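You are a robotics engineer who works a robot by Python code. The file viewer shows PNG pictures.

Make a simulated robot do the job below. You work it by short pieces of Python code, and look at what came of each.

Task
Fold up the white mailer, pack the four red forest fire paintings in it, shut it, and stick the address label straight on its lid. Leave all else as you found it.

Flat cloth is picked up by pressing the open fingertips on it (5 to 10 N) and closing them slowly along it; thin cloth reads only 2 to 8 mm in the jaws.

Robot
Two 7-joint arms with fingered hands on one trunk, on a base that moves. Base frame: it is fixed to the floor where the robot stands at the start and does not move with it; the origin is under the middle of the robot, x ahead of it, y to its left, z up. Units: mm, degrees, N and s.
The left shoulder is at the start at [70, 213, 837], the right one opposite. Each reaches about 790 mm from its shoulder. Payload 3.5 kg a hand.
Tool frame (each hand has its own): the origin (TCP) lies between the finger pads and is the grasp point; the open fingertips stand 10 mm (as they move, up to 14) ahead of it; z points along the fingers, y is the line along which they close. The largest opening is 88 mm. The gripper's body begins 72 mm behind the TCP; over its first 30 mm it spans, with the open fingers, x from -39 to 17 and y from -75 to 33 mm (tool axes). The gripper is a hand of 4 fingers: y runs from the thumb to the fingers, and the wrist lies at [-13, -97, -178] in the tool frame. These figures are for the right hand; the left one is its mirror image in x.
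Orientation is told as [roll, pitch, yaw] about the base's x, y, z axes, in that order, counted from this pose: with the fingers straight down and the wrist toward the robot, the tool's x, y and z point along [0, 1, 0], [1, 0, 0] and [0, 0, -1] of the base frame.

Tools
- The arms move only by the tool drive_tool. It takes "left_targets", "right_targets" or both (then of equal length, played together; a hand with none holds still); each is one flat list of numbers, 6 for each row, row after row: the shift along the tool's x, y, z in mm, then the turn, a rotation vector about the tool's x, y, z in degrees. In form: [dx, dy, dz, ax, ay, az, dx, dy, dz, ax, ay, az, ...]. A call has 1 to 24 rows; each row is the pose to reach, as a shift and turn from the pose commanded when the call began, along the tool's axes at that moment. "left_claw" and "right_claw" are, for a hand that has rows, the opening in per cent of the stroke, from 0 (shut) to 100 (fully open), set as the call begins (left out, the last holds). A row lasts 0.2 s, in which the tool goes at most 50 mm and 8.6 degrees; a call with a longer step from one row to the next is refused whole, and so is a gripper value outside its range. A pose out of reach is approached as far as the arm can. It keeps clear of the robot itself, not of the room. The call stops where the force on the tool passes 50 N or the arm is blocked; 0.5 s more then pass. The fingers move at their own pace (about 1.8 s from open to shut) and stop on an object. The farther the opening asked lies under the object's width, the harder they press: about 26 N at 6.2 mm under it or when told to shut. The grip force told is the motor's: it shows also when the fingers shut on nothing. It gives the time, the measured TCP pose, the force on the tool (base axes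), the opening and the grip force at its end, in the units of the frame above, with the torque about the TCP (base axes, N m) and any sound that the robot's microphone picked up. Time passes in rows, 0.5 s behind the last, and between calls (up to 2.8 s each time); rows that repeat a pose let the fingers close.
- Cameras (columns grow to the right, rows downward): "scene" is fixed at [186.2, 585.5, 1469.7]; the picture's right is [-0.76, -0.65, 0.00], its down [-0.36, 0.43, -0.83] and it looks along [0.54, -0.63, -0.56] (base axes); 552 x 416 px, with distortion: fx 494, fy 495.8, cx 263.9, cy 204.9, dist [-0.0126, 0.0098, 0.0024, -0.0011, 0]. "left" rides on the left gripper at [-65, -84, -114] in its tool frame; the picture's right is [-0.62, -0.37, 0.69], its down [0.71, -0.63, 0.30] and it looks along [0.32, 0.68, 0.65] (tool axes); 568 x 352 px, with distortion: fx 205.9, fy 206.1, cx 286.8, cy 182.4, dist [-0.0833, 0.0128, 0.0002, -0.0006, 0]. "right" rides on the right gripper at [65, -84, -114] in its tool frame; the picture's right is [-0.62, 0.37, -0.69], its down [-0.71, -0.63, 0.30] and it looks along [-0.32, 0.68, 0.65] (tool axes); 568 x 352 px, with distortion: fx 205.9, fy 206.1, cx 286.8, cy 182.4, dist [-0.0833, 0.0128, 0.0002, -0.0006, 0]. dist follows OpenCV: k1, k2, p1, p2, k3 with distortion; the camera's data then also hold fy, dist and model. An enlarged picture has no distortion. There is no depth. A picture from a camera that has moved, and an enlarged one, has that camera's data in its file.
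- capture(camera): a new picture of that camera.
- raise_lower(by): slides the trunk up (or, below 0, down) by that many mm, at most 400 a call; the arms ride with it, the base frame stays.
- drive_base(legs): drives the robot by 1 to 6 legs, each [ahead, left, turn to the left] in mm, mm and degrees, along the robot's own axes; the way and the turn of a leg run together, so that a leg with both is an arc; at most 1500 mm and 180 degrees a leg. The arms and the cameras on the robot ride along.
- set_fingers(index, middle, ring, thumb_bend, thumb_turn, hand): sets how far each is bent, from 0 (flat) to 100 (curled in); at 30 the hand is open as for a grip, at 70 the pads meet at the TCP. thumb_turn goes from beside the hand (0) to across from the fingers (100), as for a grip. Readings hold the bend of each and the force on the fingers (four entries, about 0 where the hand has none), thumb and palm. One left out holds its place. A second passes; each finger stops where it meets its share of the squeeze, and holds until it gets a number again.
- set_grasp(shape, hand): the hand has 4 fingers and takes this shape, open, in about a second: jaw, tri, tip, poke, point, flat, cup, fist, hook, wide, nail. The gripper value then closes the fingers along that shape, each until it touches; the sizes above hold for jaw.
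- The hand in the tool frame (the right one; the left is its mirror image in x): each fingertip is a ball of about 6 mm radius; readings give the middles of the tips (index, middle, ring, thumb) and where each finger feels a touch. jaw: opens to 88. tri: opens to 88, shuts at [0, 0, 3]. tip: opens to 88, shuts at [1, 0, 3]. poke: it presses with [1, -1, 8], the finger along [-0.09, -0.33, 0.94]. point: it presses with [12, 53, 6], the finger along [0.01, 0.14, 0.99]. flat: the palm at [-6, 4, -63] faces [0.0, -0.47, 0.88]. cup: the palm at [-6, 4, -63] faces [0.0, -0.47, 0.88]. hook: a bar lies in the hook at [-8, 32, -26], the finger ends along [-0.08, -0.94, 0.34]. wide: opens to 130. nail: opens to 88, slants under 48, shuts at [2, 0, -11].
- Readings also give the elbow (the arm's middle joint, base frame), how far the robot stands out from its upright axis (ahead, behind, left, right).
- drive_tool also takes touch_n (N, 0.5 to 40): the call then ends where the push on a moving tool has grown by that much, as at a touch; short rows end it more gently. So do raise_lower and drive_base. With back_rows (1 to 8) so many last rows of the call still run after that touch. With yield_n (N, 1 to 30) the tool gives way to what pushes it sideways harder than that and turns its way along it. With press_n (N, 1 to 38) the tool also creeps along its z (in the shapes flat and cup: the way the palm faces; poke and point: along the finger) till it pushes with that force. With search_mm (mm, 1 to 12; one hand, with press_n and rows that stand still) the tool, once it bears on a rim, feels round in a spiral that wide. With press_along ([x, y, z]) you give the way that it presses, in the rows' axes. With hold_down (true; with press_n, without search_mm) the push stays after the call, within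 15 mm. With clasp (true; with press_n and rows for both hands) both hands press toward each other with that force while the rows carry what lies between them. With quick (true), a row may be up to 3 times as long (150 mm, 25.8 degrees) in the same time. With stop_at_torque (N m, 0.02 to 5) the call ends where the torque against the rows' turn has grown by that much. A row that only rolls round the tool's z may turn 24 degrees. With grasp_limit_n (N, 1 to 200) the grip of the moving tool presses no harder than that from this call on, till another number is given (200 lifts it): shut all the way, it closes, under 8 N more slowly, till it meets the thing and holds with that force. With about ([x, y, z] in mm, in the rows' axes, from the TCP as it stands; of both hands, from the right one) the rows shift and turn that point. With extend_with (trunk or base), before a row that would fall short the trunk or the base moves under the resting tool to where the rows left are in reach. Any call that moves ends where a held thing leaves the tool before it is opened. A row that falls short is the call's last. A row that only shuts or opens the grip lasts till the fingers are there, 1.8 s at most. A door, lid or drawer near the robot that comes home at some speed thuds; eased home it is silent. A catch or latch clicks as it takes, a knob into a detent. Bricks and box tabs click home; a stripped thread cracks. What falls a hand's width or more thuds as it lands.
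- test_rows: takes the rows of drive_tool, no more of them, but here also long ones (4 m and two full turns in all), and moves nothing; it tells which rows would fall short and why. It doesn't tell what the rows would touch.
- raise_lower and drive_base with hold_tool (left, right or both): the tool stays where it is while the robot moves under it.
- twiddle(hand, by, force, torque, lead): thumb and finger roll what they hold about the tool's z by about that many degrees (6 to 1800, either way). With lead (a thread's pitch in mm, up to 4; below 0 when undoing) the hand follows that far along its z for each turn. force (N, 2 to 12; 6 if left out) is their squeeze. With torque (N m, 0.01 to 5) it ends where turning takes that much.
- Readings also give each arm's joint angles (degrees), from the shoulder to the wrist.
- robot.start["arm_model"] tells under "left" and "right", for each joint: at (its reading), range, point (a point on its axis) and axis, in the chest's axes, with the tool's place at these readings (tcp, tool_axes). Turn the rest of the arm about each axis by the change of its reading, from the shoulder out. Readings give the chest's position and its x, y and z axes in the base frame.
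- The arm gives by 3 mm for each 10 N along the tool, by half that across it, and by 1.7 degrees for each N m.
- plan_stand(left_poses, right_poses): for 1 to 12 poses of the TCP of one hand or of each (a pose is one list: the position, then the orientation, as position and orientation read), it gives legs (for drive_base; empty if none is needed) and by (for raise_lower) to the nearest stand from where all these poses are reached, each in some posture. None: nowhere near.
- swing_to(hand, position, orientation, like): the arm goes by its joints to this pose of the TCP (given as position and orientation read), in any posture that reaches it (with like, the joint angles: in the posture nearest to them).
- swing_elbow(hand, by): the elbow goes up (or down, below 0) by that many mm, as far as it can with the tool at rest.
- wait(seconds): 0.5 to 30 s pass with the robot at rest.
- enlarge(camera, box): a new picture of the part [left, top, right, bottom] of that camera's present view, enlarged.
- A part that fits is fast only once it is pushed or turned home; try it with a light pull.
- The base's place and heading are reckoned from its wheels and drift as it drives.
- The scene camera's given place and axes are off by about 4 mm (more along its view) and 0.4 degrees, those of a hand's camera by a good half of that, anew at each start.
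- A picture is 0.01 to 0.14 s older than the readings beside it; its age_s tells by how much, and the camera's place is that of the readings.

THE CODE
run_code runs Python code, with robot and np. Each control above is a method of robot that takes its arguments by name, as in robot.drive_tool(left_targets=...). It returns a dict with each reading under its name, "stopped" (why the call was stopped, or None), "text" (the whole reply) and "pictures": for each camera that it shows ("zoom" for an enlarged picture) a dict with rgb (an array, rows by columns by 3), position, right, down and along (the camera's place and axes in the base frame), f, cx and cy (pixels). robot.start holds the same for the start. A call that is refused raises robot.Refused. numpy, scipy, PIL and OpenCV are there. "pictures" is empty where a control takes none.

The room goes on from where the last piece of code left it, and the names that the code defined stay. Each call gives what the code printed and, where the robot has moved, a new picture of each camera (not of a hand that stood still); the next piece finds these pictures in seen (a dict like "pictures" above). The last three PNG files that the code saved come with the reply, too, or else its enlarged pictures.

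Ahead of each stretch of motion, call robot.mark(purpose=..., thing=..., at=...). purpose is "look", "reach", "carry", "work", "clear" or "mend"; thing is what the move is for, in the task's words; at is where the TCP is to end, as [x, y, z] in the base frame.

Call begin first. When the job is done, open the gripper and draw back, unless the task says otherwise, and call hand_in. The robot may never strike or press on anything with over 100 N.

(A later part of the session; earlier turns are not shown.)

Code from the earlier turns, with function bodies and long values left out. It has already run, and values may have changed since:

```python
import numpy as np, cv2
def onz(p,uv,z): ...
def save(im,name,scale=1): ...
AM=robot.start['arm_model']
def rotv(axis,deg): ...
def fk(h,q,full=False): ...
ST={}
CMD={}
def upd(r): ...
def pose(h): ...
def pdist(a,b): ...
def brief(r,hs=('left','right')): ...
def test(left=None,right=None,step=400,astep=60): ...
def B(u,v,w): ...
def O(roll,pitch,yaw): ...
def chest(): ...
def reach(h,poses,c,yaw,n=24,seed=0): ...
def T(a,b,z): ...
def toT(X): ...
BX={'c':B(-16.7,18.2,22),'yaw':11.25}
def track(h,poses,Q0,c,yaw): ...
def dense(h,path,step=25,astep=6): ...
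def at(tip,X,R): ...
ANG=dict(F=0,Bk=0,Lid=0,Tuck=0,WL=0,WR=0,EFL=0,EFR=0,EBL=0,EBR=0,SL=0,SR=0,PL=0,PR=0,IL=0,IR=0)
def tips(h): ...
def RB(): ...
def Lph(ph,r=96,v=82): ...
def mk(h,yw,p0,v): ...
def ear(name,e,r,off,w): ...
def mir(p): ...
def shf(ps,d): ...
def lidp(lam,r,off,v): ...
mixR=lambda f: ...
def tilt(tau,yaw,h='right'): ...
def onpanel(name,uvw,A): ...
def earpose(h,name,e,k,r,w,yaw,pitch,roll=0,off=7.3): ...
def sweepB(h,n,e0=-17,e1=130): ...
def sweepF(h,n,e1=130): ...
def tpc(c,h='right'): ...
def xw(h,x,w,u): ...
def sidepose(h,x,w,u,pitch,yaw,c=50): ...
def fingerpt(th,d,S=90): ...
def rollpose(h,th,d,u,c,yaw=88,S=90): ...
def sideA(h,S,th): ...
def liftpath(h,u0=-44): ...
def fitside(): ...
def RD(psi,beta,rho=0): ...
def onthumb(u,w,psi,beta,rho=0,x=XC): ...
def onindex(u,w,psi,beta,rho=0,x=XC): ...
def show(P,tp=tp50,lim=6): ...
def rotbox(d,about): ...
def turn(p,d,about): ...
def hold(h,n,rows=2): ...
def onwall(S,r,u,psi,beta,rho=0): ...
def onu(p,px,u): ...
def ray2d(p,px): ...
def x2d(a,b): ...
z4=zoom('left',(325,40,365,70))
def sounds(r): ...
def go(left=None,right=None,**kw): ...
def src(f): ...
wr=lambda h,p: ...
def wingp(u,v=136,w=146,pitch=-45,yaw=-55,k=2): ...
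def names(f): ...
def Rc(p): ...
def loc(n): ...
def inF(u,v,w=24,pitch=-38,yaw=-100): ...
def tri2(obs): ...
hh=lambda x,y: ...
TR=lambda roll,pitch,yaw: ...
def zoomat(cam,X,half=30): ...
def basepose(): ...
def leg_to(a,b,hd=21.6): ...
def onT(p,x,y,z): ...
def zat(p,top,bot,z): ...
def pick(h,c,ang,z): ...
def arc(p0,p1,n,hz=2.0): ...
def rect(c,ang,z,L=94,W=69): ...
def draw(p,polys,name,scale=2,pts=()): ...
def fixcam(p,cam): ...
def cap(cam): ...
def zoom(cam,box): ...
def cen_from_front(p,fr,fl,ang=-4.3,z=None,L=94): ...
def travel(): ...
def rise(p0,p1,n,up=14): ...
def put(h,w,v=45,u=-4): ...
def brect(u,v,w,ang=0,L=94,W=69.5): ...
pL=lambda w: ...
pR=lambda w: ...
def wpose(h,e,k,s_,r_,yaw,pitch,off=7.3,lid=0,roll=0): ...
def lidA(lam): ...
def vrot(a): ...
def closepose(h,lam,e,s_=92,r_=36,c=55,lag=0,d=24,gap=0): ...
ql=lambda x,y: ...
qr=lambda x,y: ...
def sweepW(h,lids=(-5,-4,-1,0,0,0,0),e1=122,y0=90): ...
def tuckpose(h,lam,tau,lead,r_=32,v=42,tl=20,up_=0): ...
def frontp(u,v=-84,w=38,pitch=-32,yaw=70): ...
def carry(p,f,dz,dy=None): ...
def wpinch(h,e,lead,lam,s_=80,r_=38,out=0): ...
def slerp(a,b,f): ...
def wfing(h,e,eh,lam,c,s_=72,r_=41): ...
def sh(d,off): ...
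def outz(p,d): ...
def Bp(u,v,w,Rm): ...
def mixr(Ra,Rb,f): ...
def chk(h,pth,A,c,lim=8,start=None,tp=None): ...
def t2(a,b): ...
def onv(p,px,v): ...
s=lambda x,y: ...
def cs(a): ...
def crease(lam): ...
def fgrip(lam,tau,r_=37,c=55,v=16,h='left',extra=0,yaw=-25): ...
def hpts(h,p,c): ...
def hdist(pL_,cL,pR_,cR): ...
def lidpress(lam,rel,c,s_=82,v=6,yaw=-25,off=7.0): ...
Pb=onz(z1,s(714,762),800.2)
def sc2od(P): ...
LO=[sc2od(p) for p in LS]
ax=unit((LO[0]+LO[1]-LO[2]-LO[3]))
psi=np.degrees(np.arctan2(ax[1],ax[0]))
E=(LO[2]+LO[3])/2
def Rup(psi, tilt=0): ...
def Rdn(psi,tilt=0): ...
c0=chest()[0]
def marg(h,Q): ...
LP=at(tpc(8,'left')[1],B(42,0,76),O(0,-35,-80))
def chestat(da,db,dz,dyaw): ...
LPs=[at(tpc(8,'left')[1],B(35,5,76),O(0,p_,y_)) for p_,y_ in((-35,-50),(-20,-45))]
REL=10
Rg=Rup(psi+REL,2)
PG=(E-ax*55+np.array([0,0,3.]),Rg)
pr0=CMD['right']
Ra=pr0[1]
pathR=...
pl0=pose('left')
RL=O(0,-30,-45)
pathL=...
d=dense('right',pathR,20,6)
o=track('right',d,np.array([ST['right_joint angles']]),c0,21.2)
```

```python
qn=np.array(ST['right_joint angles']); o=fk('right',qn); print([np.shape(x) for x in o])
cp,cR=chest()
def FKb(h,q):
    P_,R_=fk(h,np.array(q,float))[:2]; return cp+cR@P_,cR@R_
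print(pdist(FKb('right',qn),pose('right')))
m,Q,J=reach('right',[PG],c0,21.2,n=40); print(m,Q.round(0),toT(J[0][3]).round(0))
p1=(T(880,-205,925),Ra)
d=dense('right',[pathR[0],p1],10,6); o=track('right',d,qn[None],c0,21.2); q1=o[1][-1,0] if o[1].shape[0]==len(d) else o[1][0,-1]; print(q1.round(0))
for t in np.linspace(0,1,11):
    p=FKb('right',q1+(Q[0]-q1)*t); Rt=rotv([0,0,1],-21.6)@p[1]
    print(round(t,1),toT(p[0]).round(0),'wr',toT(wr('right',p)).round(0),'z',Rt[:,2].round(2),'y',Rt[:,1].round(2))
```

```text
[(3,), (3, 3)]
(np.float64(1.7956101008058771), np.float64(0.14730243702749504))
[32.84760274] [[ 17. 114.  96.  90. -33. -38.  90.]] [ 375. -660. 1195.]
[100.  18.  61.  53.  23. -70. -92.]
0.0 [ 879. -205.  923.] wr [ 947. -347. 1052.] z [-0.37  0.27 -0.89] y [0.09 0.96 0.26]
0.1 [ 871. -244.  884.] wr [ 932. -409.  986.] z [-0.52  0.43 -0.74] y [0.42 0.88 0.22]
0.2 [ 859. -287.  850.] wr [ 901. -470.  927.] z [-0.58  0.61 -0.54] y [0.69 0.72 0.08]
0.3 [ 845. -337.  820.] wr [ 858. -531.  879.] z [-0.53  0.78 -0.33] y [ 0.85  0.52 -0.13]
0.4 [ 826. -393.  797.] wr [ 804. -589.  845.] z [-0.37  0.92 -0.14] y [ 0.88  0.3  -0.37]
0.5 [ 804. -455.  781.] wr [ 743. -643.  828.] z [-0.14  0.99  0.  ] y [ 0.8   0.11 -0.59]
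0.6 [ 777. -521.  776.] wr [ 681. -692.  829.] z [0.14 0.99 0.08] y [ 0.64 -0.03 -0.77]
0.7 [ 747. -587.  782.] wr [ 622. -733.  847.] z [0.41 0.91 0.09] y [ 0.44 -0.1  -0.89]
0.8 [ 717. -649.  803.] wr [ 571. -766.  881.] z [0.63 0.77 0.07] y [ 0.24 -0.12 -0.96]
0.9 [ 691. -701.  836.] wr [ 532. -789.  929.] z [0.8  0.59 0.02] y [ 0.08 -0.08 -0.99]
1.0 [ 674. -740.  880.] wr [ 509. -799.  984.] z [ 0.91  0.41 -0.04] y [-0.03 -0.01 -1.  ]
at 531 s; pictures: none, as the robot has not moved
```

```python
qT=np.array([94.,102,70,85,35,-38,60]); 
ors=[FKb('right',q1+(qT-q1)*t)[1] for t in(.15,.3,.45,.6,.75,.88)]
Rend=FKb('right',qT)[1]; print(pdist((PG[0],Rend),PG))
corr=Rg@Rend.T
ors=[mixr(np.eye(3),corr,t)@R_ for R_,t in zip(ors,(.15,.3,.45,.6,.75,.88))]
pos=[(868,-255,950),(835,-335,965),(790,-425,965),(740,-520,955),(700,-610,930),(676,-685,902)]
pathR=[(pr0[0]+RB()@np.array([12,-4,22.]),Ra),(T(882,-200,915),Ra)]+[(T(*x),R_) for x,R_ in zip(pos,ors)]+[PG]
for p in pathR:
    Rt=rotv([0,0,1],-21.6)@p[1]
    print(toT(p[0]).round(0),'wrist',toT(wr('right',p)).round(0),'cam',toT(p[0]+p[1]@np.array([65,-84,-114.])).round(0),'z',Rt[:,2].round(2),'y',Rt[:,1].round(2))
t=test(right=pathR)
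d=dense('right',pathR,20,6)
o=track('right',d,qn[None],c0,21.2); print(o[0],np.round(o[1][:,0][::3] if o[1].shape[0]==len(d) else o[1][0][::3],0))
chk('right',pathR,ANG,45,lim=10)
print(min(hdist(pl0,80,p,55) for p in d))
```

```text
(np.float64(0.0), np.float64(7.649682301642259))
[ 885. -179.  873.] wrist [ 953. -321. 1002.] cam [ 859. -292.  977.] z [-0.36  0.27 -0.89] y [0.09 0.96 0.26]
[ 882. -200.  915.] wrist [ 950. -342. 1044.] cam [ 855. -312. 1019.] z [-0.36  0.27 -0.89] y [0.09 0.96 0.26]
[ 868. -255.  950.] wrist [ 911. -414. 1069.] cam [ 835. -347. 1071.] z [-0.5   0.42 -0.76] y [0.56 0.82 0.08]
[ 835. -335.  965.] wrist [ 843. -506. 1074.] cam [ 807. -414. 1097.] z [-0.49  0.65 -0.58] y [ 0.85  0.5  -0.16]
[ 790. -425.  965.] wrist [ 755. -598. 1066.] cam [ 772. -503. 1099.] z [-0.31  0.87 -0.39] y [ 0.89  0.13 -0.43]
[ 740. -520.  955.] wrist [ 660. -680. 1051.] cam [ 724. -608. 1083.] z [ 0.01  0.98 -0.22] y [ 0.71 -0.16 -0.68]
[ 700. -610.  930.] wrist [ 578. -742. 1025.] cam [ 673. -712. 1045.] z [ 0.4   0.91 -0.09] y [ 0.41 -0.27 -0.87]
[ 676. -685.  902.] wrist [ 527. -782. 1000.] cam [ 628. -793. 1003.] z [ 0.71  0.7  -0.04] y [ 0.14 -0.2  -0.97]
[ 675. -740.  881.] wrist [ 510. -799.  984.] cam [ 600. -845.  969.] z [ 0.91  0.41 -0.03] y [-0.03 -0.01 -1.  ]
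right hand would fall short: row 8 (row 8: the arm would meet the robot's body; short by 58.0 mm and 231.0 degrees; another posture of the arm reaches the last pose; with extend_with the robot looks for a place from which the rows are in reach)
right fingertips at the last pose, as now bent (base frame): [[906.0, -442.0, 852.0], [895.0, -432.0, 851.0], [883.0, -424.0, 851.0], [903.0, -436.0, 912.0]]
[29.64449215] [[ 92.  12.  61.  45.  20. -69. -93.]
 [ 98.  17.  61.  51.  22. -70. -93.]
 [ 99.  26.  67.  60.  30. -63. -83.]
 [100.  34.  73.  68.  37. -56. -72.]
 [ 99.  45.  78.  78.  41. -50. -60.]
 [ 98.  56.  82.  85.  45. -45. -48.]
 [ 96.  67.  85.  93.  46. -42. -36.]
 [ 96.  78.  86.  98.  48. -40. -25.]
 [ 94.  88.  87. 102.  48. -40. -15.]
 [ 94.  97.  87. 103.  51. -40.  -6.]
 [ 94. 105.  85. 102.  51. -40.   2.]
 [ 94. 110.  83. 100.  52. -40.  10.]
 [ 95. 114.  80.  96.  51. -40.  20.]
 [ 98. 116.  77.  92.  50. -38.  30.]
 [101. 117.  73.  89.  50. -35.  42.]]
(77, 'ring1', 'index2')
at 531 s; pictures: scene
```

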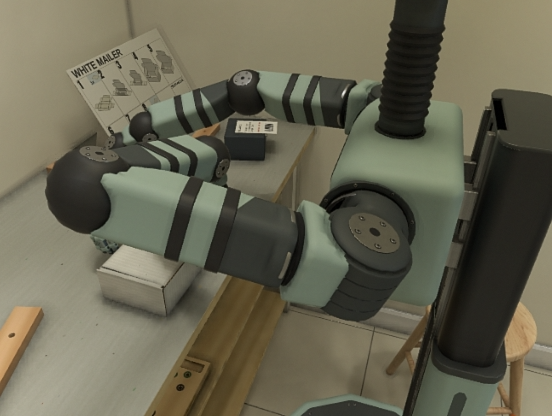

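```python
pos=[(868,-255,950),(835,-335,965),(788,-425,965),(735,-520,957),(686,-612,935),(660,-690,905)]
pathR=[(pr0[0]+RB()@np.array([12,-4,22.]),Ra),(T(882,-200,915),Ra)]+[(T(*x),R_) for x,R_ in zip(pos,ors)]+[PG]
CMD['left']=(pl0[0]-np.array([0,0,2.7]),pl0[1])
pathL=[(pl0[0]+np.array([0,0,6.]),pl0[1]),(pl0[0]+np.array([0,0,30.]),pl0[1]),Bp(-48,30,125,mixr(pl0[1],RL,.35)),Bp(-38,55,143,mixr(pl0[1],RL,.75)),Bp(-30,75,150,RL)]
robot.mark(purpose='reach',thing='address label',at=[float(x) for x in E])
r=go(left=pathL,right=pathR[:5],left_claw=50,right_claw=40)
t=test(right=pathR[5:])
zl=zoom('left',[190,70,450,352]); save(zl['rgb'],'zl0.png',2)
zs=zoom('scene',[80,200,230,330]); save(zs['rgb'],'zs.png',2)
```

```text
t 535.9 stopped: None
  left [749.8, 192.1, 952.3] [0.0, -29.1, -26.8] F [-0.2, -0.1, -0.3] T [-0.02, -0.02, -0.01] w 44.5 ff [0.0, 0.0, 0.0, 0.1, 0.1, 0.0] q [96.1, 66.9, 79.2, 138.5, 19.6, 22.3, -82.4]
  right [889.2, -104.4, 965.2] [64.1, 25.5, 29.6] F [0.5, 0.6, -1.2] T [-0.01, 0.02, 0.01] w 34.0 ff [0.0, 0.1, 0.0, 0.1, 0.0, 0.0] q [95.6, 78.2, 87.0, 99.6, 47.9, -38.9, -24.2]
  > left joints allow a turn about the tool's z of: [150.0, -20.0]
  > right joints allow a turn about the tool's z of: [110.0, -80.0]
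every row is in reach
right fingertips at the last pose, as now bent (base frame): [[905.0, -441.0, 859.0], [895.0, -431.0, 859.0], [883.0, -424.0, 858.0], [903.0, -436.0, 906.0]]
at 536 s; pictures: scene, right, left, zl0.png, zs.png
```

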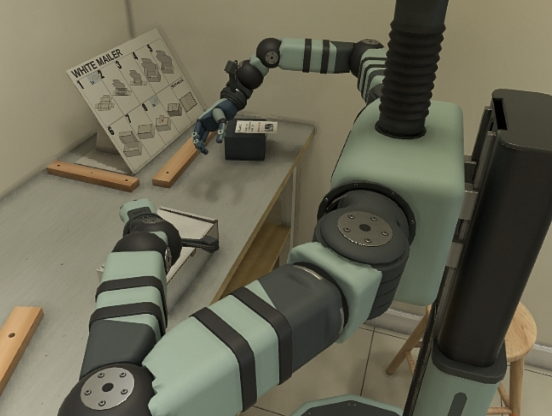

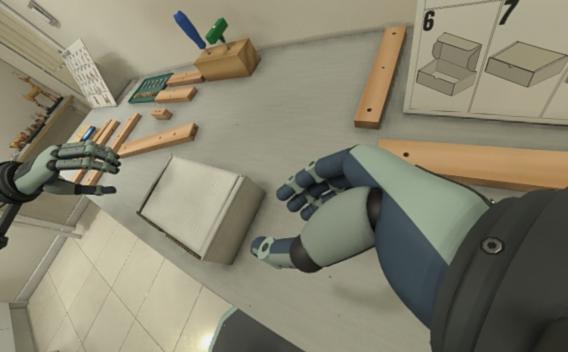

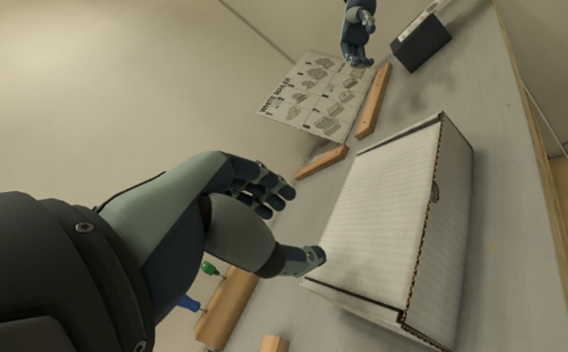

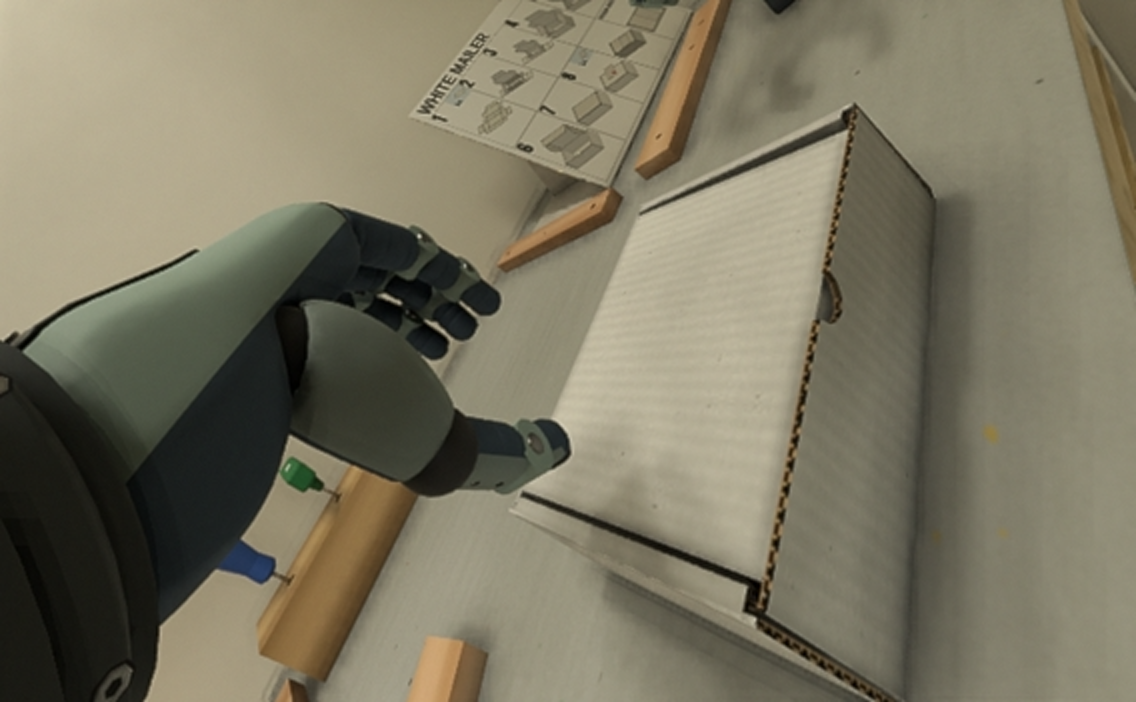

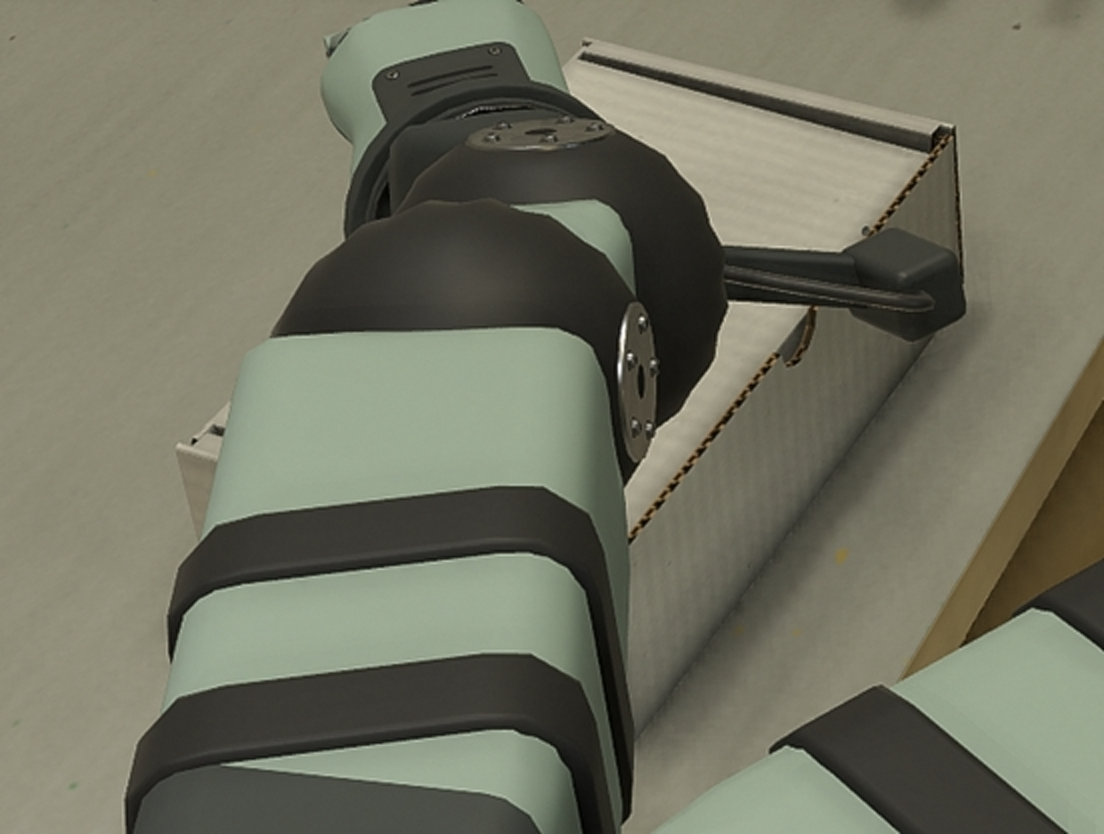

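```python
r=go(right=pathR[5:])
pr=cap('right'); draw(pr,[LO],'oR.png',pts=[E])
z2=zoom('scene',[140,75,210,140]); save(z2['rgb'],'z2.png',2)
z4=zoomat('left',E+ax*40,40); draw(z4,[LO],'z4.png',pts=[E])
```

```text
t 540.0 stopped: None
  right [899.6, -438.9, 881.3] [6.1, 88.0, -128.4] F [0.2, 0.5, -0.3] T [-0.03, -0.02, 0.0] w 34.0 ff [0.0, 0.1, 0.0, 0.1, 0.0, 0.0] q [101.9, 117.7, 72.8, 89.1, 48.3, -33.7, 46.8]
  > right joints allow a turn about the tool's z of: [40.0, -170.0]
Traceback (most recent call last):
  File "code333", line 4, in <module>
    z4=zoomat('left',E+ax*40,40); draw(z4,[LO],'z4.png',pts=[E])
  File "code227", line 3, in zoomat
    return zoom(cam,[int(c[0]-hx),int(c[1]-half),int(c[0]+hx),int(c[1]+half)])
  File "code236", line 8, in zoom
    def zoom(cam,box): return fixcam(_zoom0(cam,box),cam)
                                     ~~~~~~^^^^^^^^^
Refused: -25 is not a number from 0 to 352
at 540 s; pictures: scene, right, oR.png, z2.png
```

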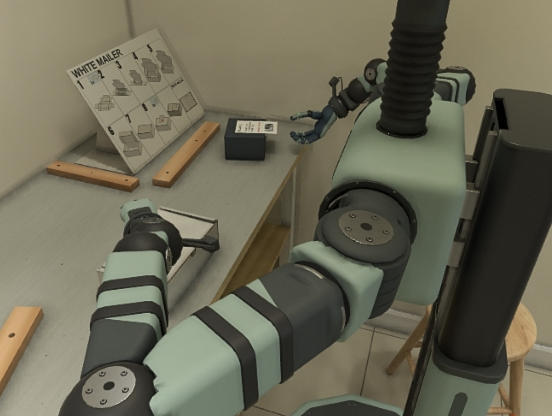

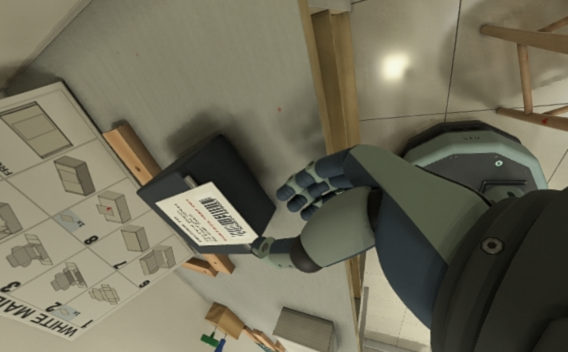

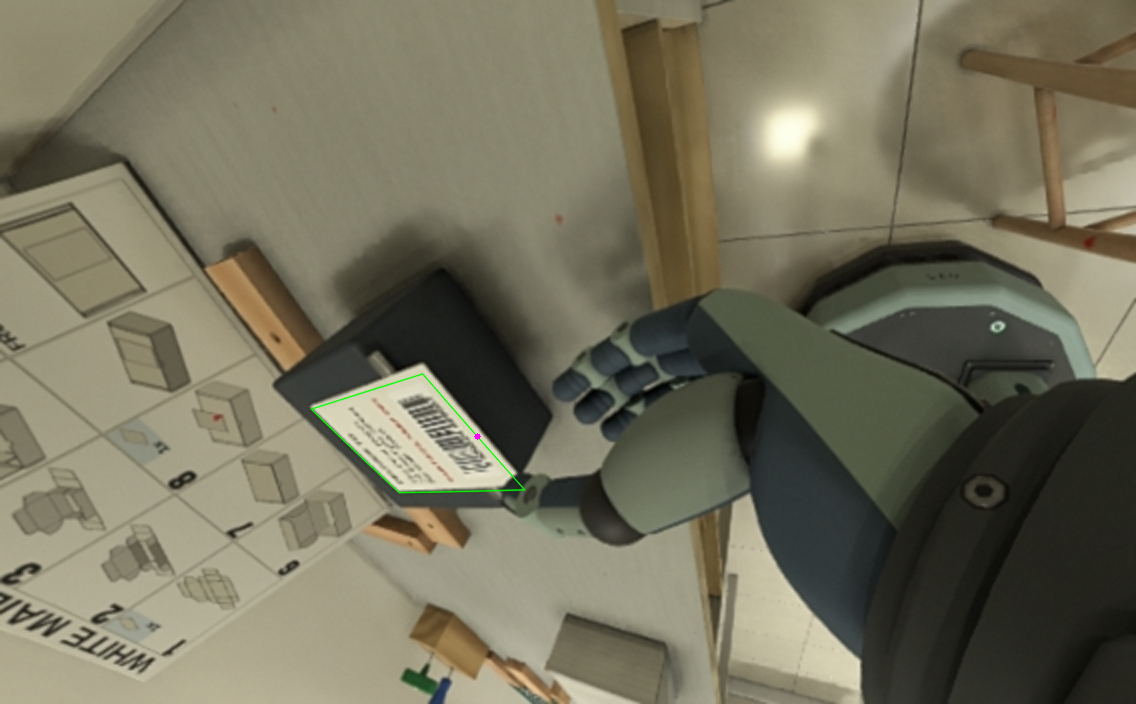

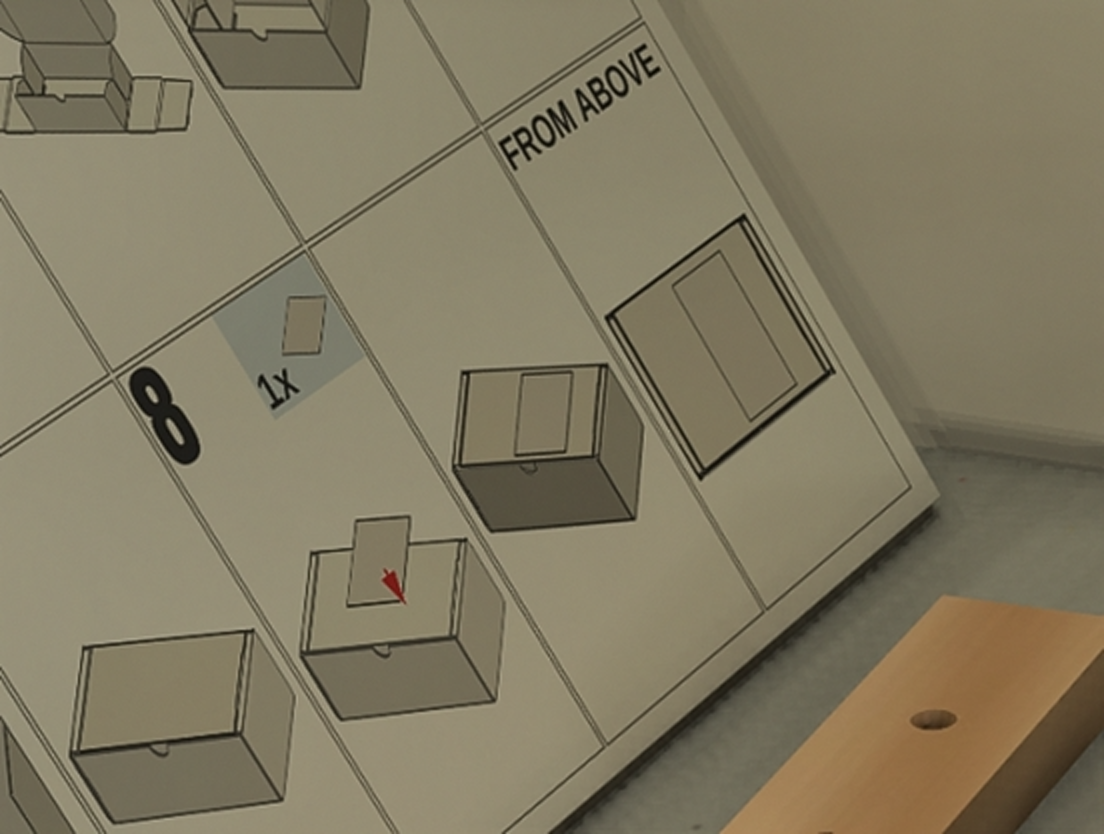

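```python
import cv2
z5=zoom('scene',[176,88,198,115]); save(z5['rgb'],'z5.png',2)
Hm=cv2.getPerspectiveTransform(np.float32([(607,317),(743,215),(833,372),(702,478)]),np.float32([(67.5,109),(67.5,-109),(-67.5,-109),(-67.5,109)]))
print(cv2.perspectiveTransform(np.float32([[(673,288),(721,251),(798,383),(752,421)]]),Hm).round(1))
zr=zoom('right',[135,150,295,265]); draw(zr,[LO],'zr.png',pts=[E])
z6=zoom('scene',[232,100,332,160]); save(z6['rgb'],'z6.png',2)
print(np.round([toT(t) for t in tips('right')],1))
```

```text
[[[ 55.6  18.4]
  [ 56.  -59.9]
  [-57.3 -60.8]
  [-57.8  16.7]]]
[[ 679.3 -742.6  858.2]
 [ 673.4 -730.6  858.1]
 [ 664.7 -718.2  857.4]
 [ 678.6 -737.   904.6]]
at 540 s; pictures: z5.png, zr.png, z6.png
```

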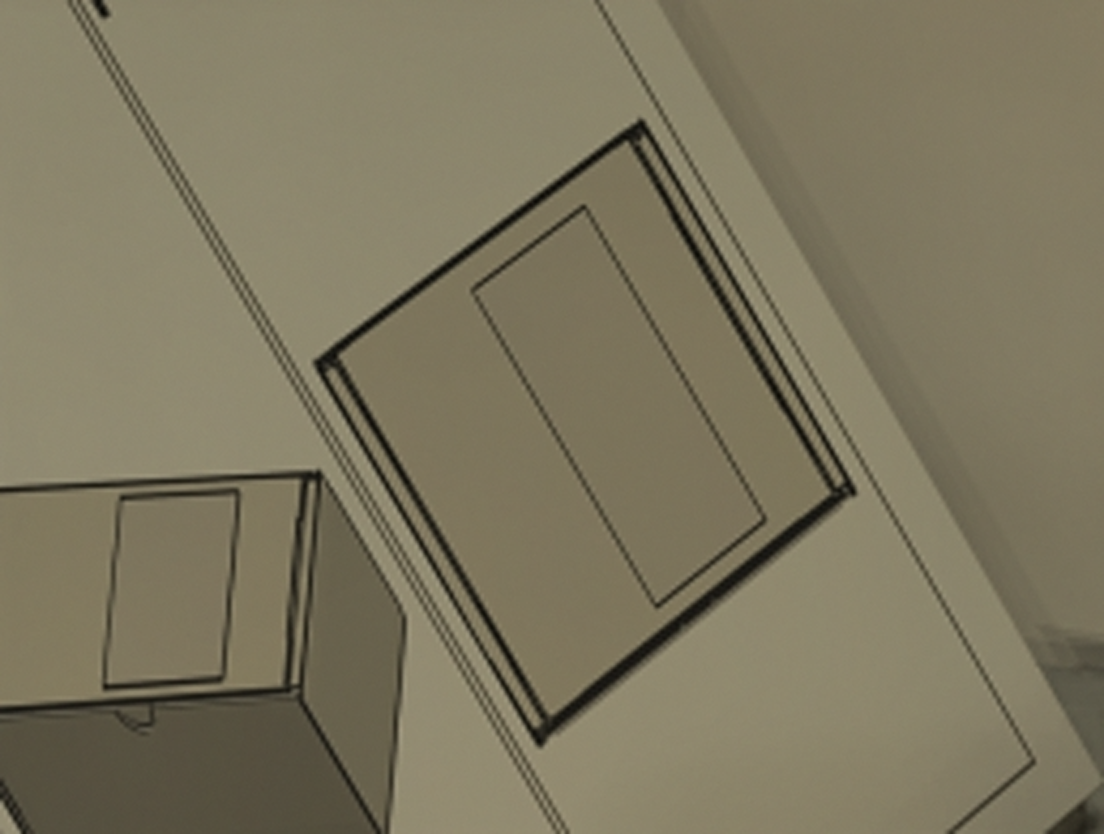

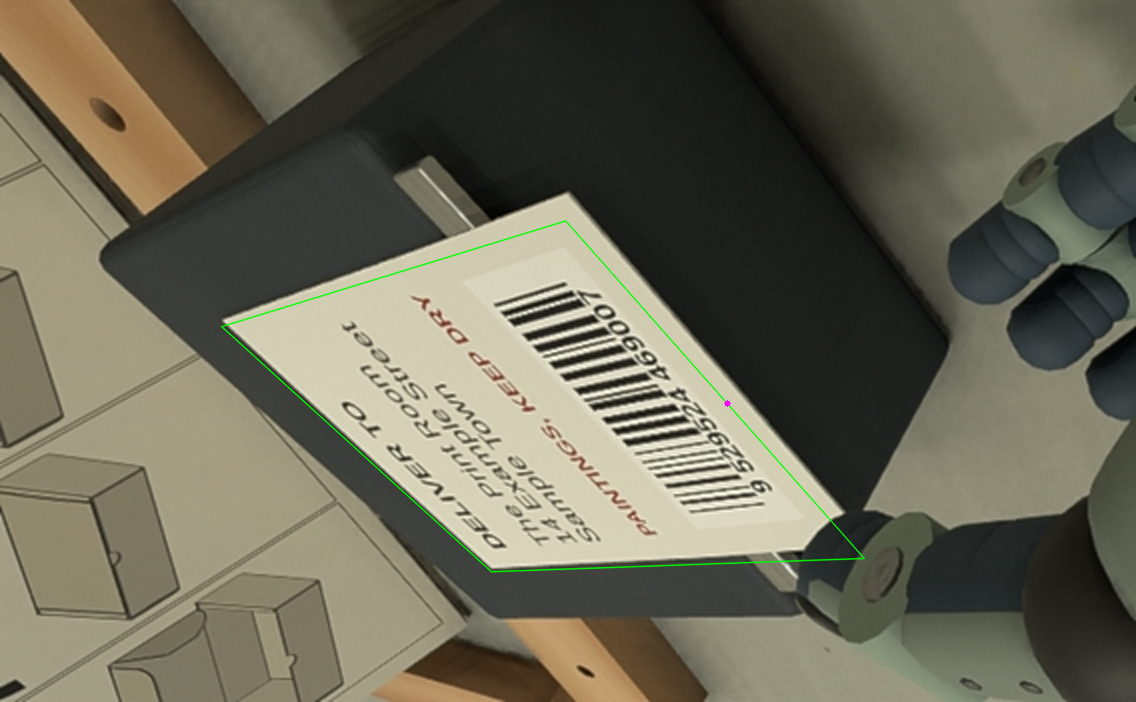

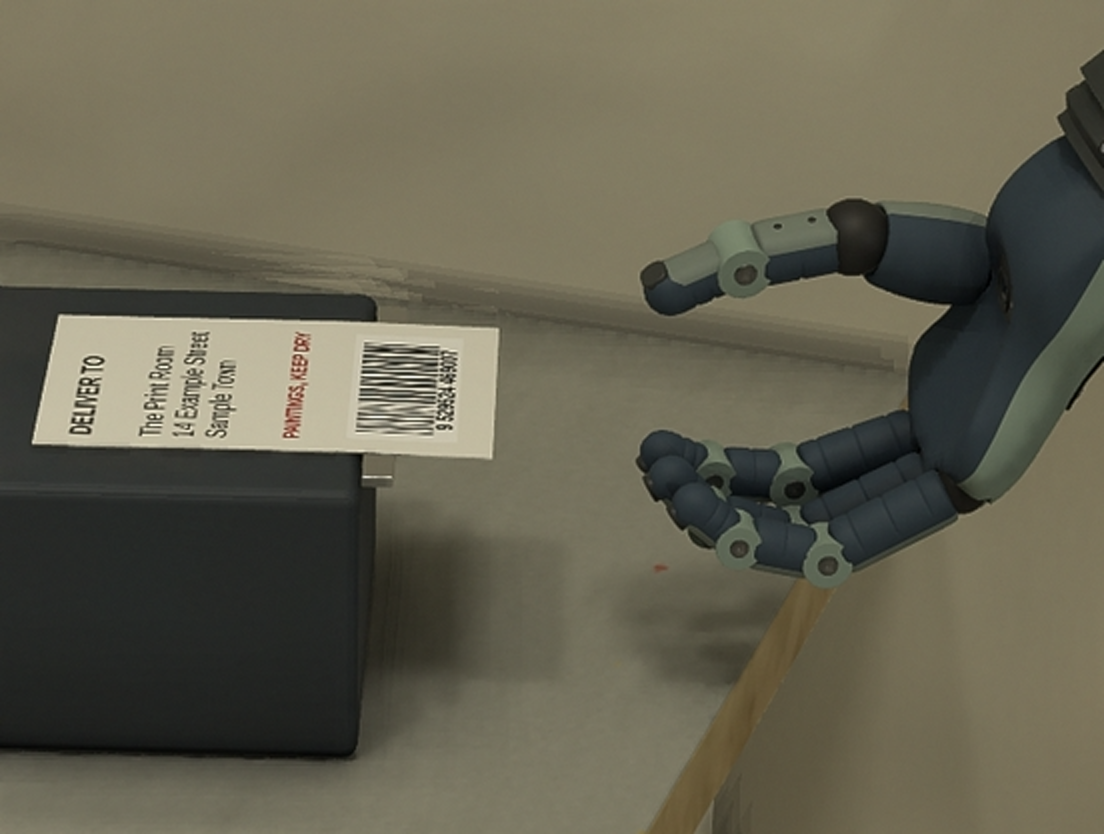

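```python
for z in(872,874,876,878,880):
    C=[onz(zr,s(*p),z) for p in((497,567),(223,320),(569,193))]
    print(z,np.round([toT(p)[:2] for p in C],1).tolist(),round(np.linalg.norm(C[0]-C[1]),1),round(np.linalg.norm(C[1]-C[2]),1))
# dispenser foot corners in the hand view
print('foot',toT(onz(zr,s(948,345),800.2)).round(1), toT(sc2od(Pb)).round(1))
# scene: offset from the fingertips
tp_=tips('right'); 
for X,px in((tp_[3],(668,288)),(tp_[0],(664,454))):
    Y=onz(z6,s(*px),X[2]); print('tip',toT(X).round(1),'scene->odom',toT(sc2od(Y)).round(1))
off=np.mean([X-sc2od(onz(z6,s(*px),X[2])) for X,px in((tp_[3],(668,288)),(tp_[0],(664,454)))],0); print(off)
for z in(872,874,876,878,880):
    print(z,np.round([toT(sc2od(onz(z6,s(*p),z))+off)[:2] for p in((33,444),(58,314),(499,328),(492,459))],1).tolist())
```

```text
872 [[838.9, -653.1], [862.3, -731.6], [742.3, -764.0]] 81.9 124.3
874 [[834.4, -656.8], [857.3, -733.7], [739.6, -765.6]] 80.3 121.9
876 [[829.8, -660.5], [852.3, -735.9], [737.0, -767.1]] 78.7 119.4
878 [[825.2, -664.2], [847.2, -738.1], [734.3, -768.7]] 77.1 117.0
880 [[820.6, -667.9], [842.2, -740.3], [731.6, -770.2]] 75.5 114.6
foot [ 745.6 -661.8  800.2] [ 746.3 -668.4  800.2]
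tip [ 678.6 -737.   904.6] scene->odom [ 688.8 -744.2  904.6]
tip [ 679.3 -742.6  858.2] scene->odom [ 688.7 -745.6  858.2]
[-11.0431153    1.11917458   0.        ]
872 [[823.6, -669.0], [845.3, -744.0], [732.6, -771.7], [711.7, -696.6]]
874 [[822.1, -665.1], [843.7, -739.9], [731.4, -767.5], [710.5, -692.7]]
876 [[820.5, -661.2], [842.0, -735.8], [730.1, -763.3], [709.4, -688.7]]
878 [[819.0, -657.4], [840.4, -731.6], [728.9, -759.1], [708.2, -684.7]]
880 [[817.4, -653.5], [838.8, -727.5], [727.6, -754.8], [707.0, -680.8]]
at 540 s; pictures: none, as the robot has not moved
```

```python
psi=21.6+15; ax=np.array([*cs(psi),0.]); E=T(723.3,-732.4,878.5)
Rg=Rup(psi+REL,1)
GP=(E+ax*9,Rg)
robot.mark(purpose='reach',thing='address label',at=[float(x) for x in GP[0]])
r=go(right=[(E-ax*28+np.array([0,0,1.]),Rg),(E-ax*5,Rg),GP],right_claw=22)
print(np.round([toT(t) for t in tips('right')],1))
z6=zoom('scene',[245,108,305,152]); save(z6['rgb'],'z6.png',2)
zr=zoom('right',[180,140,340,290]); save(zr['rgb'],'zr.png',2)
```

```text
t 541.1 stopped: None
  right [950.3, -409.2, 880.1] [7.5, 88.9, -126.1] F [-0.3, 0.3, 0.7] T [0.0, -0.02, -0.01] w 20.1 ff [0.0, 0.0, 0.0, 0.0, 0.1, 0.0] q [106.8, 109.5, 66.1, 86.3, 42.8, -31.6, 52.1]
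  > right joints allow a turn about the tool's z of: [80.0, -160.0]
[[ 735.9 -733.8  867.8]
 [ 730.7 -721.1  864.9]
 [ 723.5 -709.8  864. ]
 [ 734.6 -731.   891.1]]
at 541 s; pictures: scene, right, z6.png, zr.png
```

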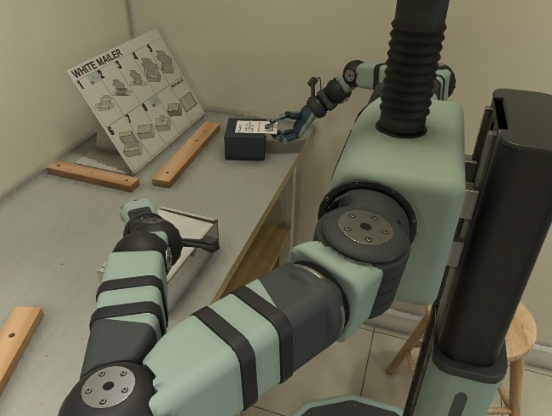

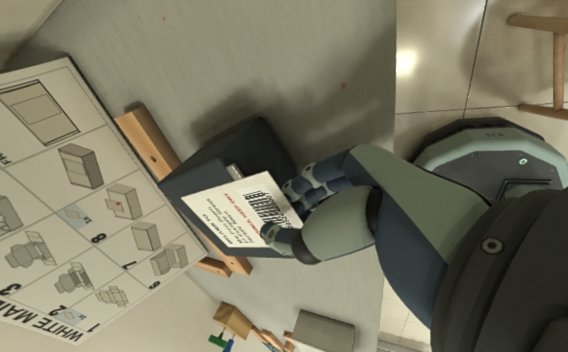

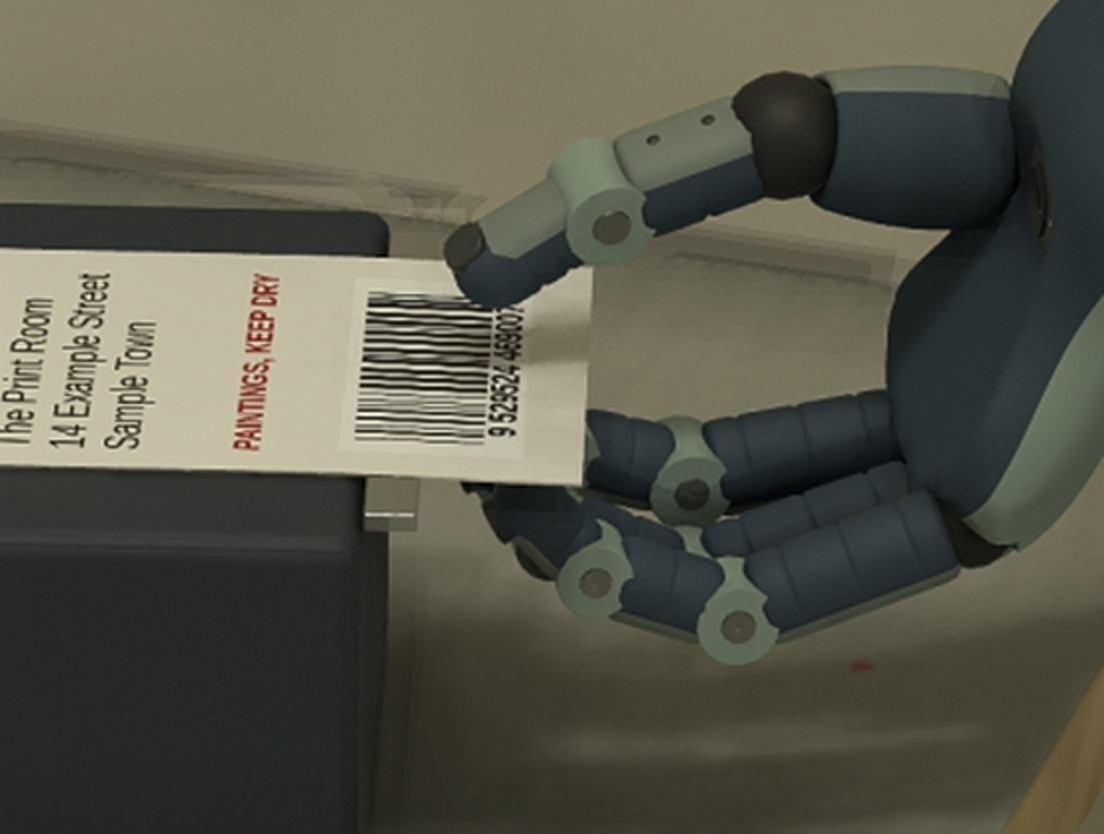

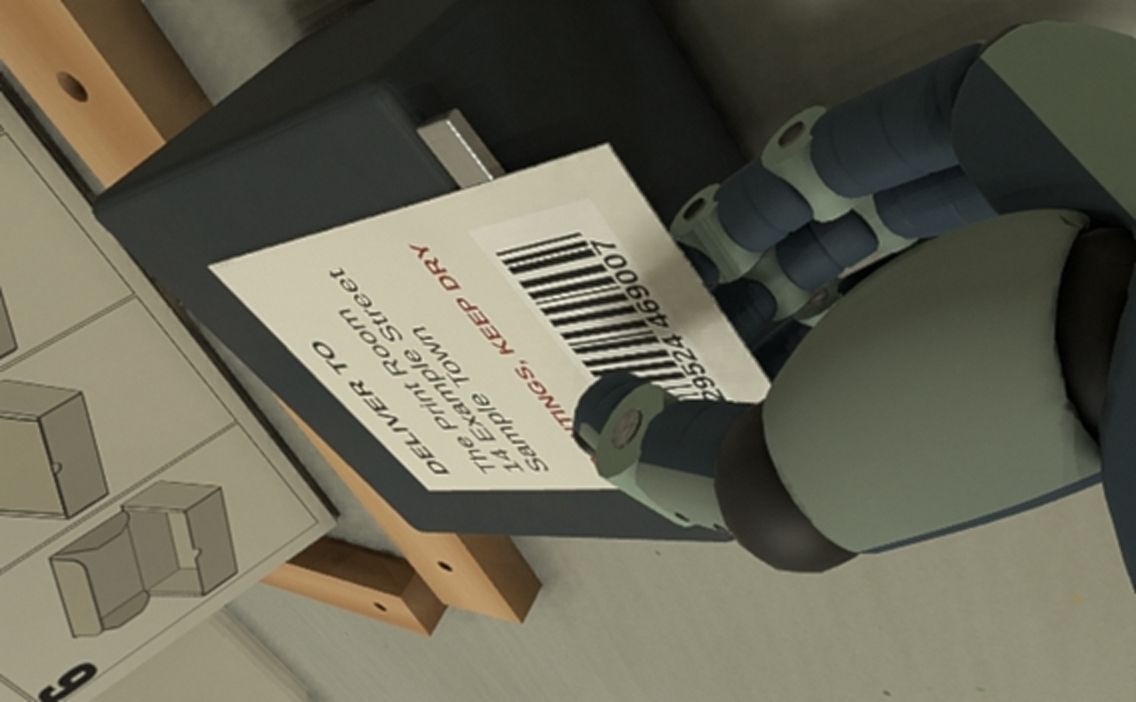

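```python
for z in(876,878,880):
    C=[onz(zr,s(*p),z) for p in((430,490),(209,266),(609,143))]
    print(z,np.round([toT(p)[:2] for p in C],1).tolist(),round(np.linalg.norm(C[0]-C[1]),1),round(np.linalg.norm(C[1]-C[2]),1))
zr_before=zr
r=go(right=[GP]*3,right_claw=0,grasp_limit_n=14)
print(np.round([toT(t) for t in tips('right')],1))
z6=zoom('scene',[218,104,305,168]); save(z6['rgb'],'z6.png',2)
zr=zoom('right',[180,140,340,290]); save(zr['rgb'],'zr.png',2)
```

```text
876 [[828.2, -659.3], [848.8, -735.3], [734.0, -766.6]] 78.7 119.0
878 [[824.6, -663.0], [844.8, -737.4], [732.4, -768.0]] 77.0 116.5
880 [[821.1, -666.7], [840.8, -739.4], [730.9, -769.4]] 75.4 113.9
t 542.9 stopped: None
  right [950.6, -409.1, 880.1] [10.6, 88.9, -123.0] F [1.1, 1.2, -0.3] T [-0.03, 0.02, 0.01] w 0.2 ff [6.4, 5.3, 0.2, 0.0, 11.6, 0.0] q [106.8, 109.5, 66.1, 86.2, 42.8, -31.6, 52.0]
  > left_mean force: [-0.08, -0.19, 0.03]
  > right_mean force: [0.64, 0.22, -0.22]
  > right_touch: [[4.3, -0.3, 3.7], [-10.6, 0.7, 2.3], -, [0.0, -0.4, 1.5]]
  > right joints allow a turn about the tool's z of: [80.0, -160.0]
[[ 738.2 -733.6  876. ]
 [ 731.5 -719.1  876.1]
 [ 724.  -709.1  881. ]
 [ 734.1 -729.9  883.8]]
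at 543 s; pictures: scene, right, z6.png, zr.png
```

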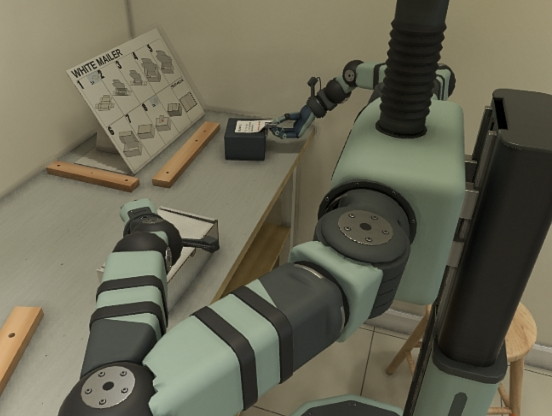

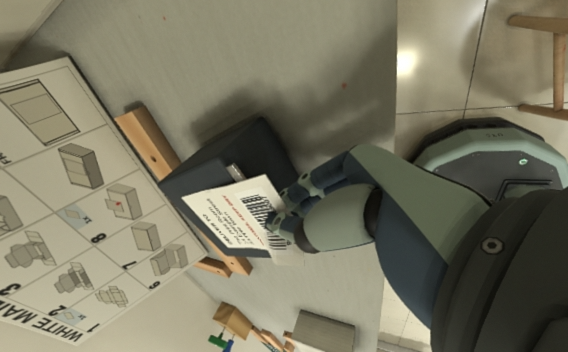

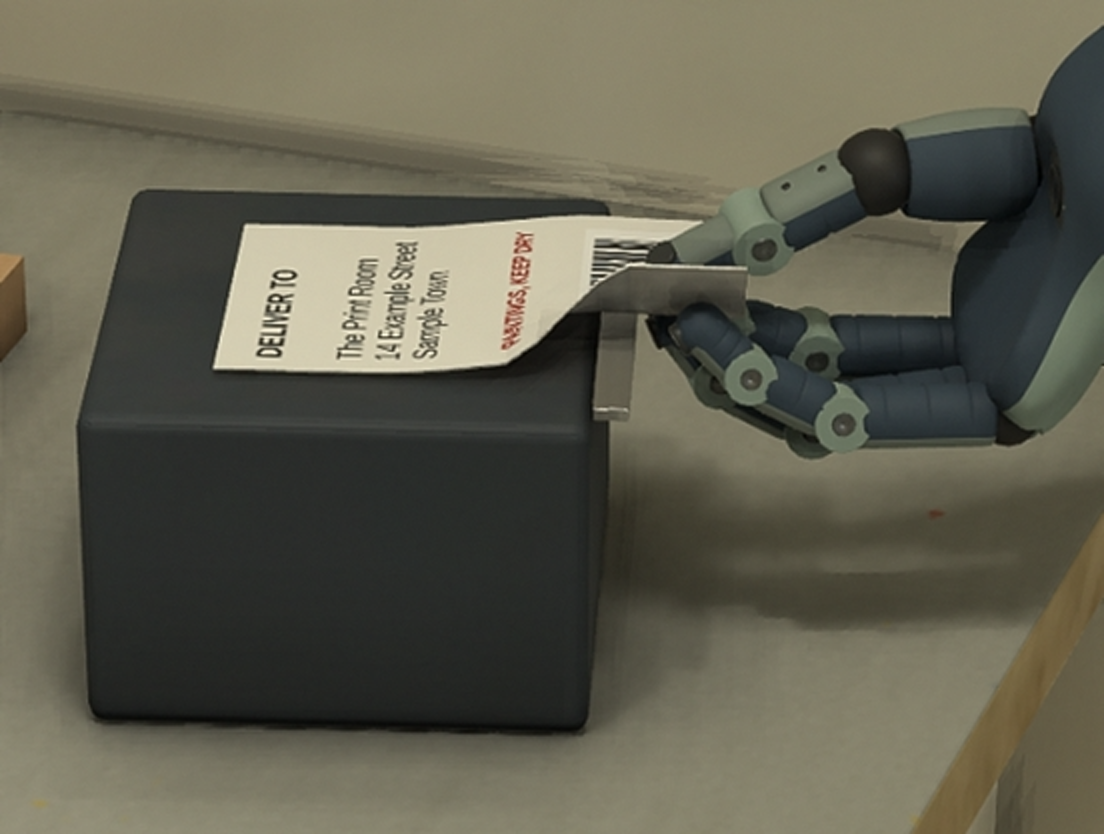

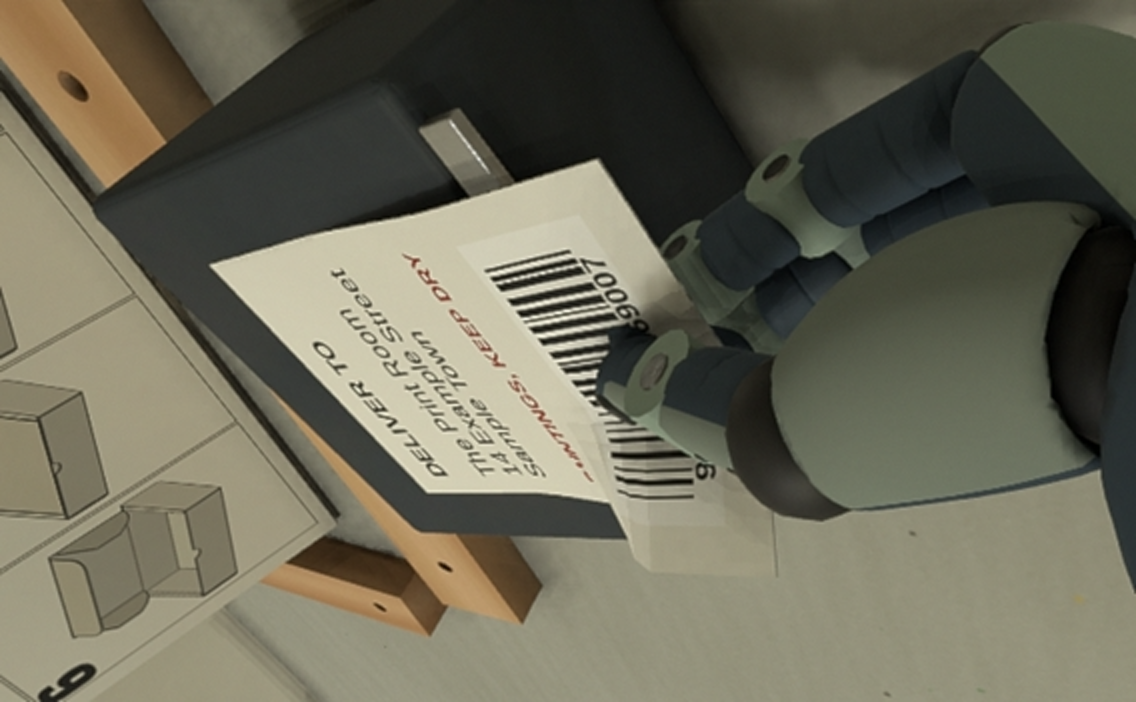

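```python
robot.mark(purpose='mend',thing='address label',at=[float(x) for x in GP[0]])
r=robot.set_grasp(shape='tip',hand='right'); upd(r); brief(r,('right',))
P_,R_=pose('right'); print(np.round([(t-P_)@R_ for t in tips('right')],1),ST['right_bend'])
z6=zoom('scene',[218,104,305,168]); save(z6['rgb'],'z6.png',2)
zr=zoom('right',[180,120,380,300]); save(zr['rgb'],'zr.png',2)
```

```text
t 543.8 stopped: None
  right [950.0, -409.7, 879.9] [7.0, 88.9, -126.8] F [0.3, -0.3, -0.1] T [0.02, 0.04, 0.01] w 82.5 ff [0.0, 0.2, 0.1, 0.0, 0.0, 0.0] q [106.7, 109.5, 66.1, 86.2, 42.8, -31.7, 52.0]
[[  0.7  48.8   2.7]
 [ -7.1  -4.7 -37.3]
 [-20.7  -8.  -43.8]
 [  0.3 -46.8   1.6]] [31.0, 92.0, 93.0, 32.0, 98.0]
at 544 s; pictures: scene, right, z6.png, zr.png
```

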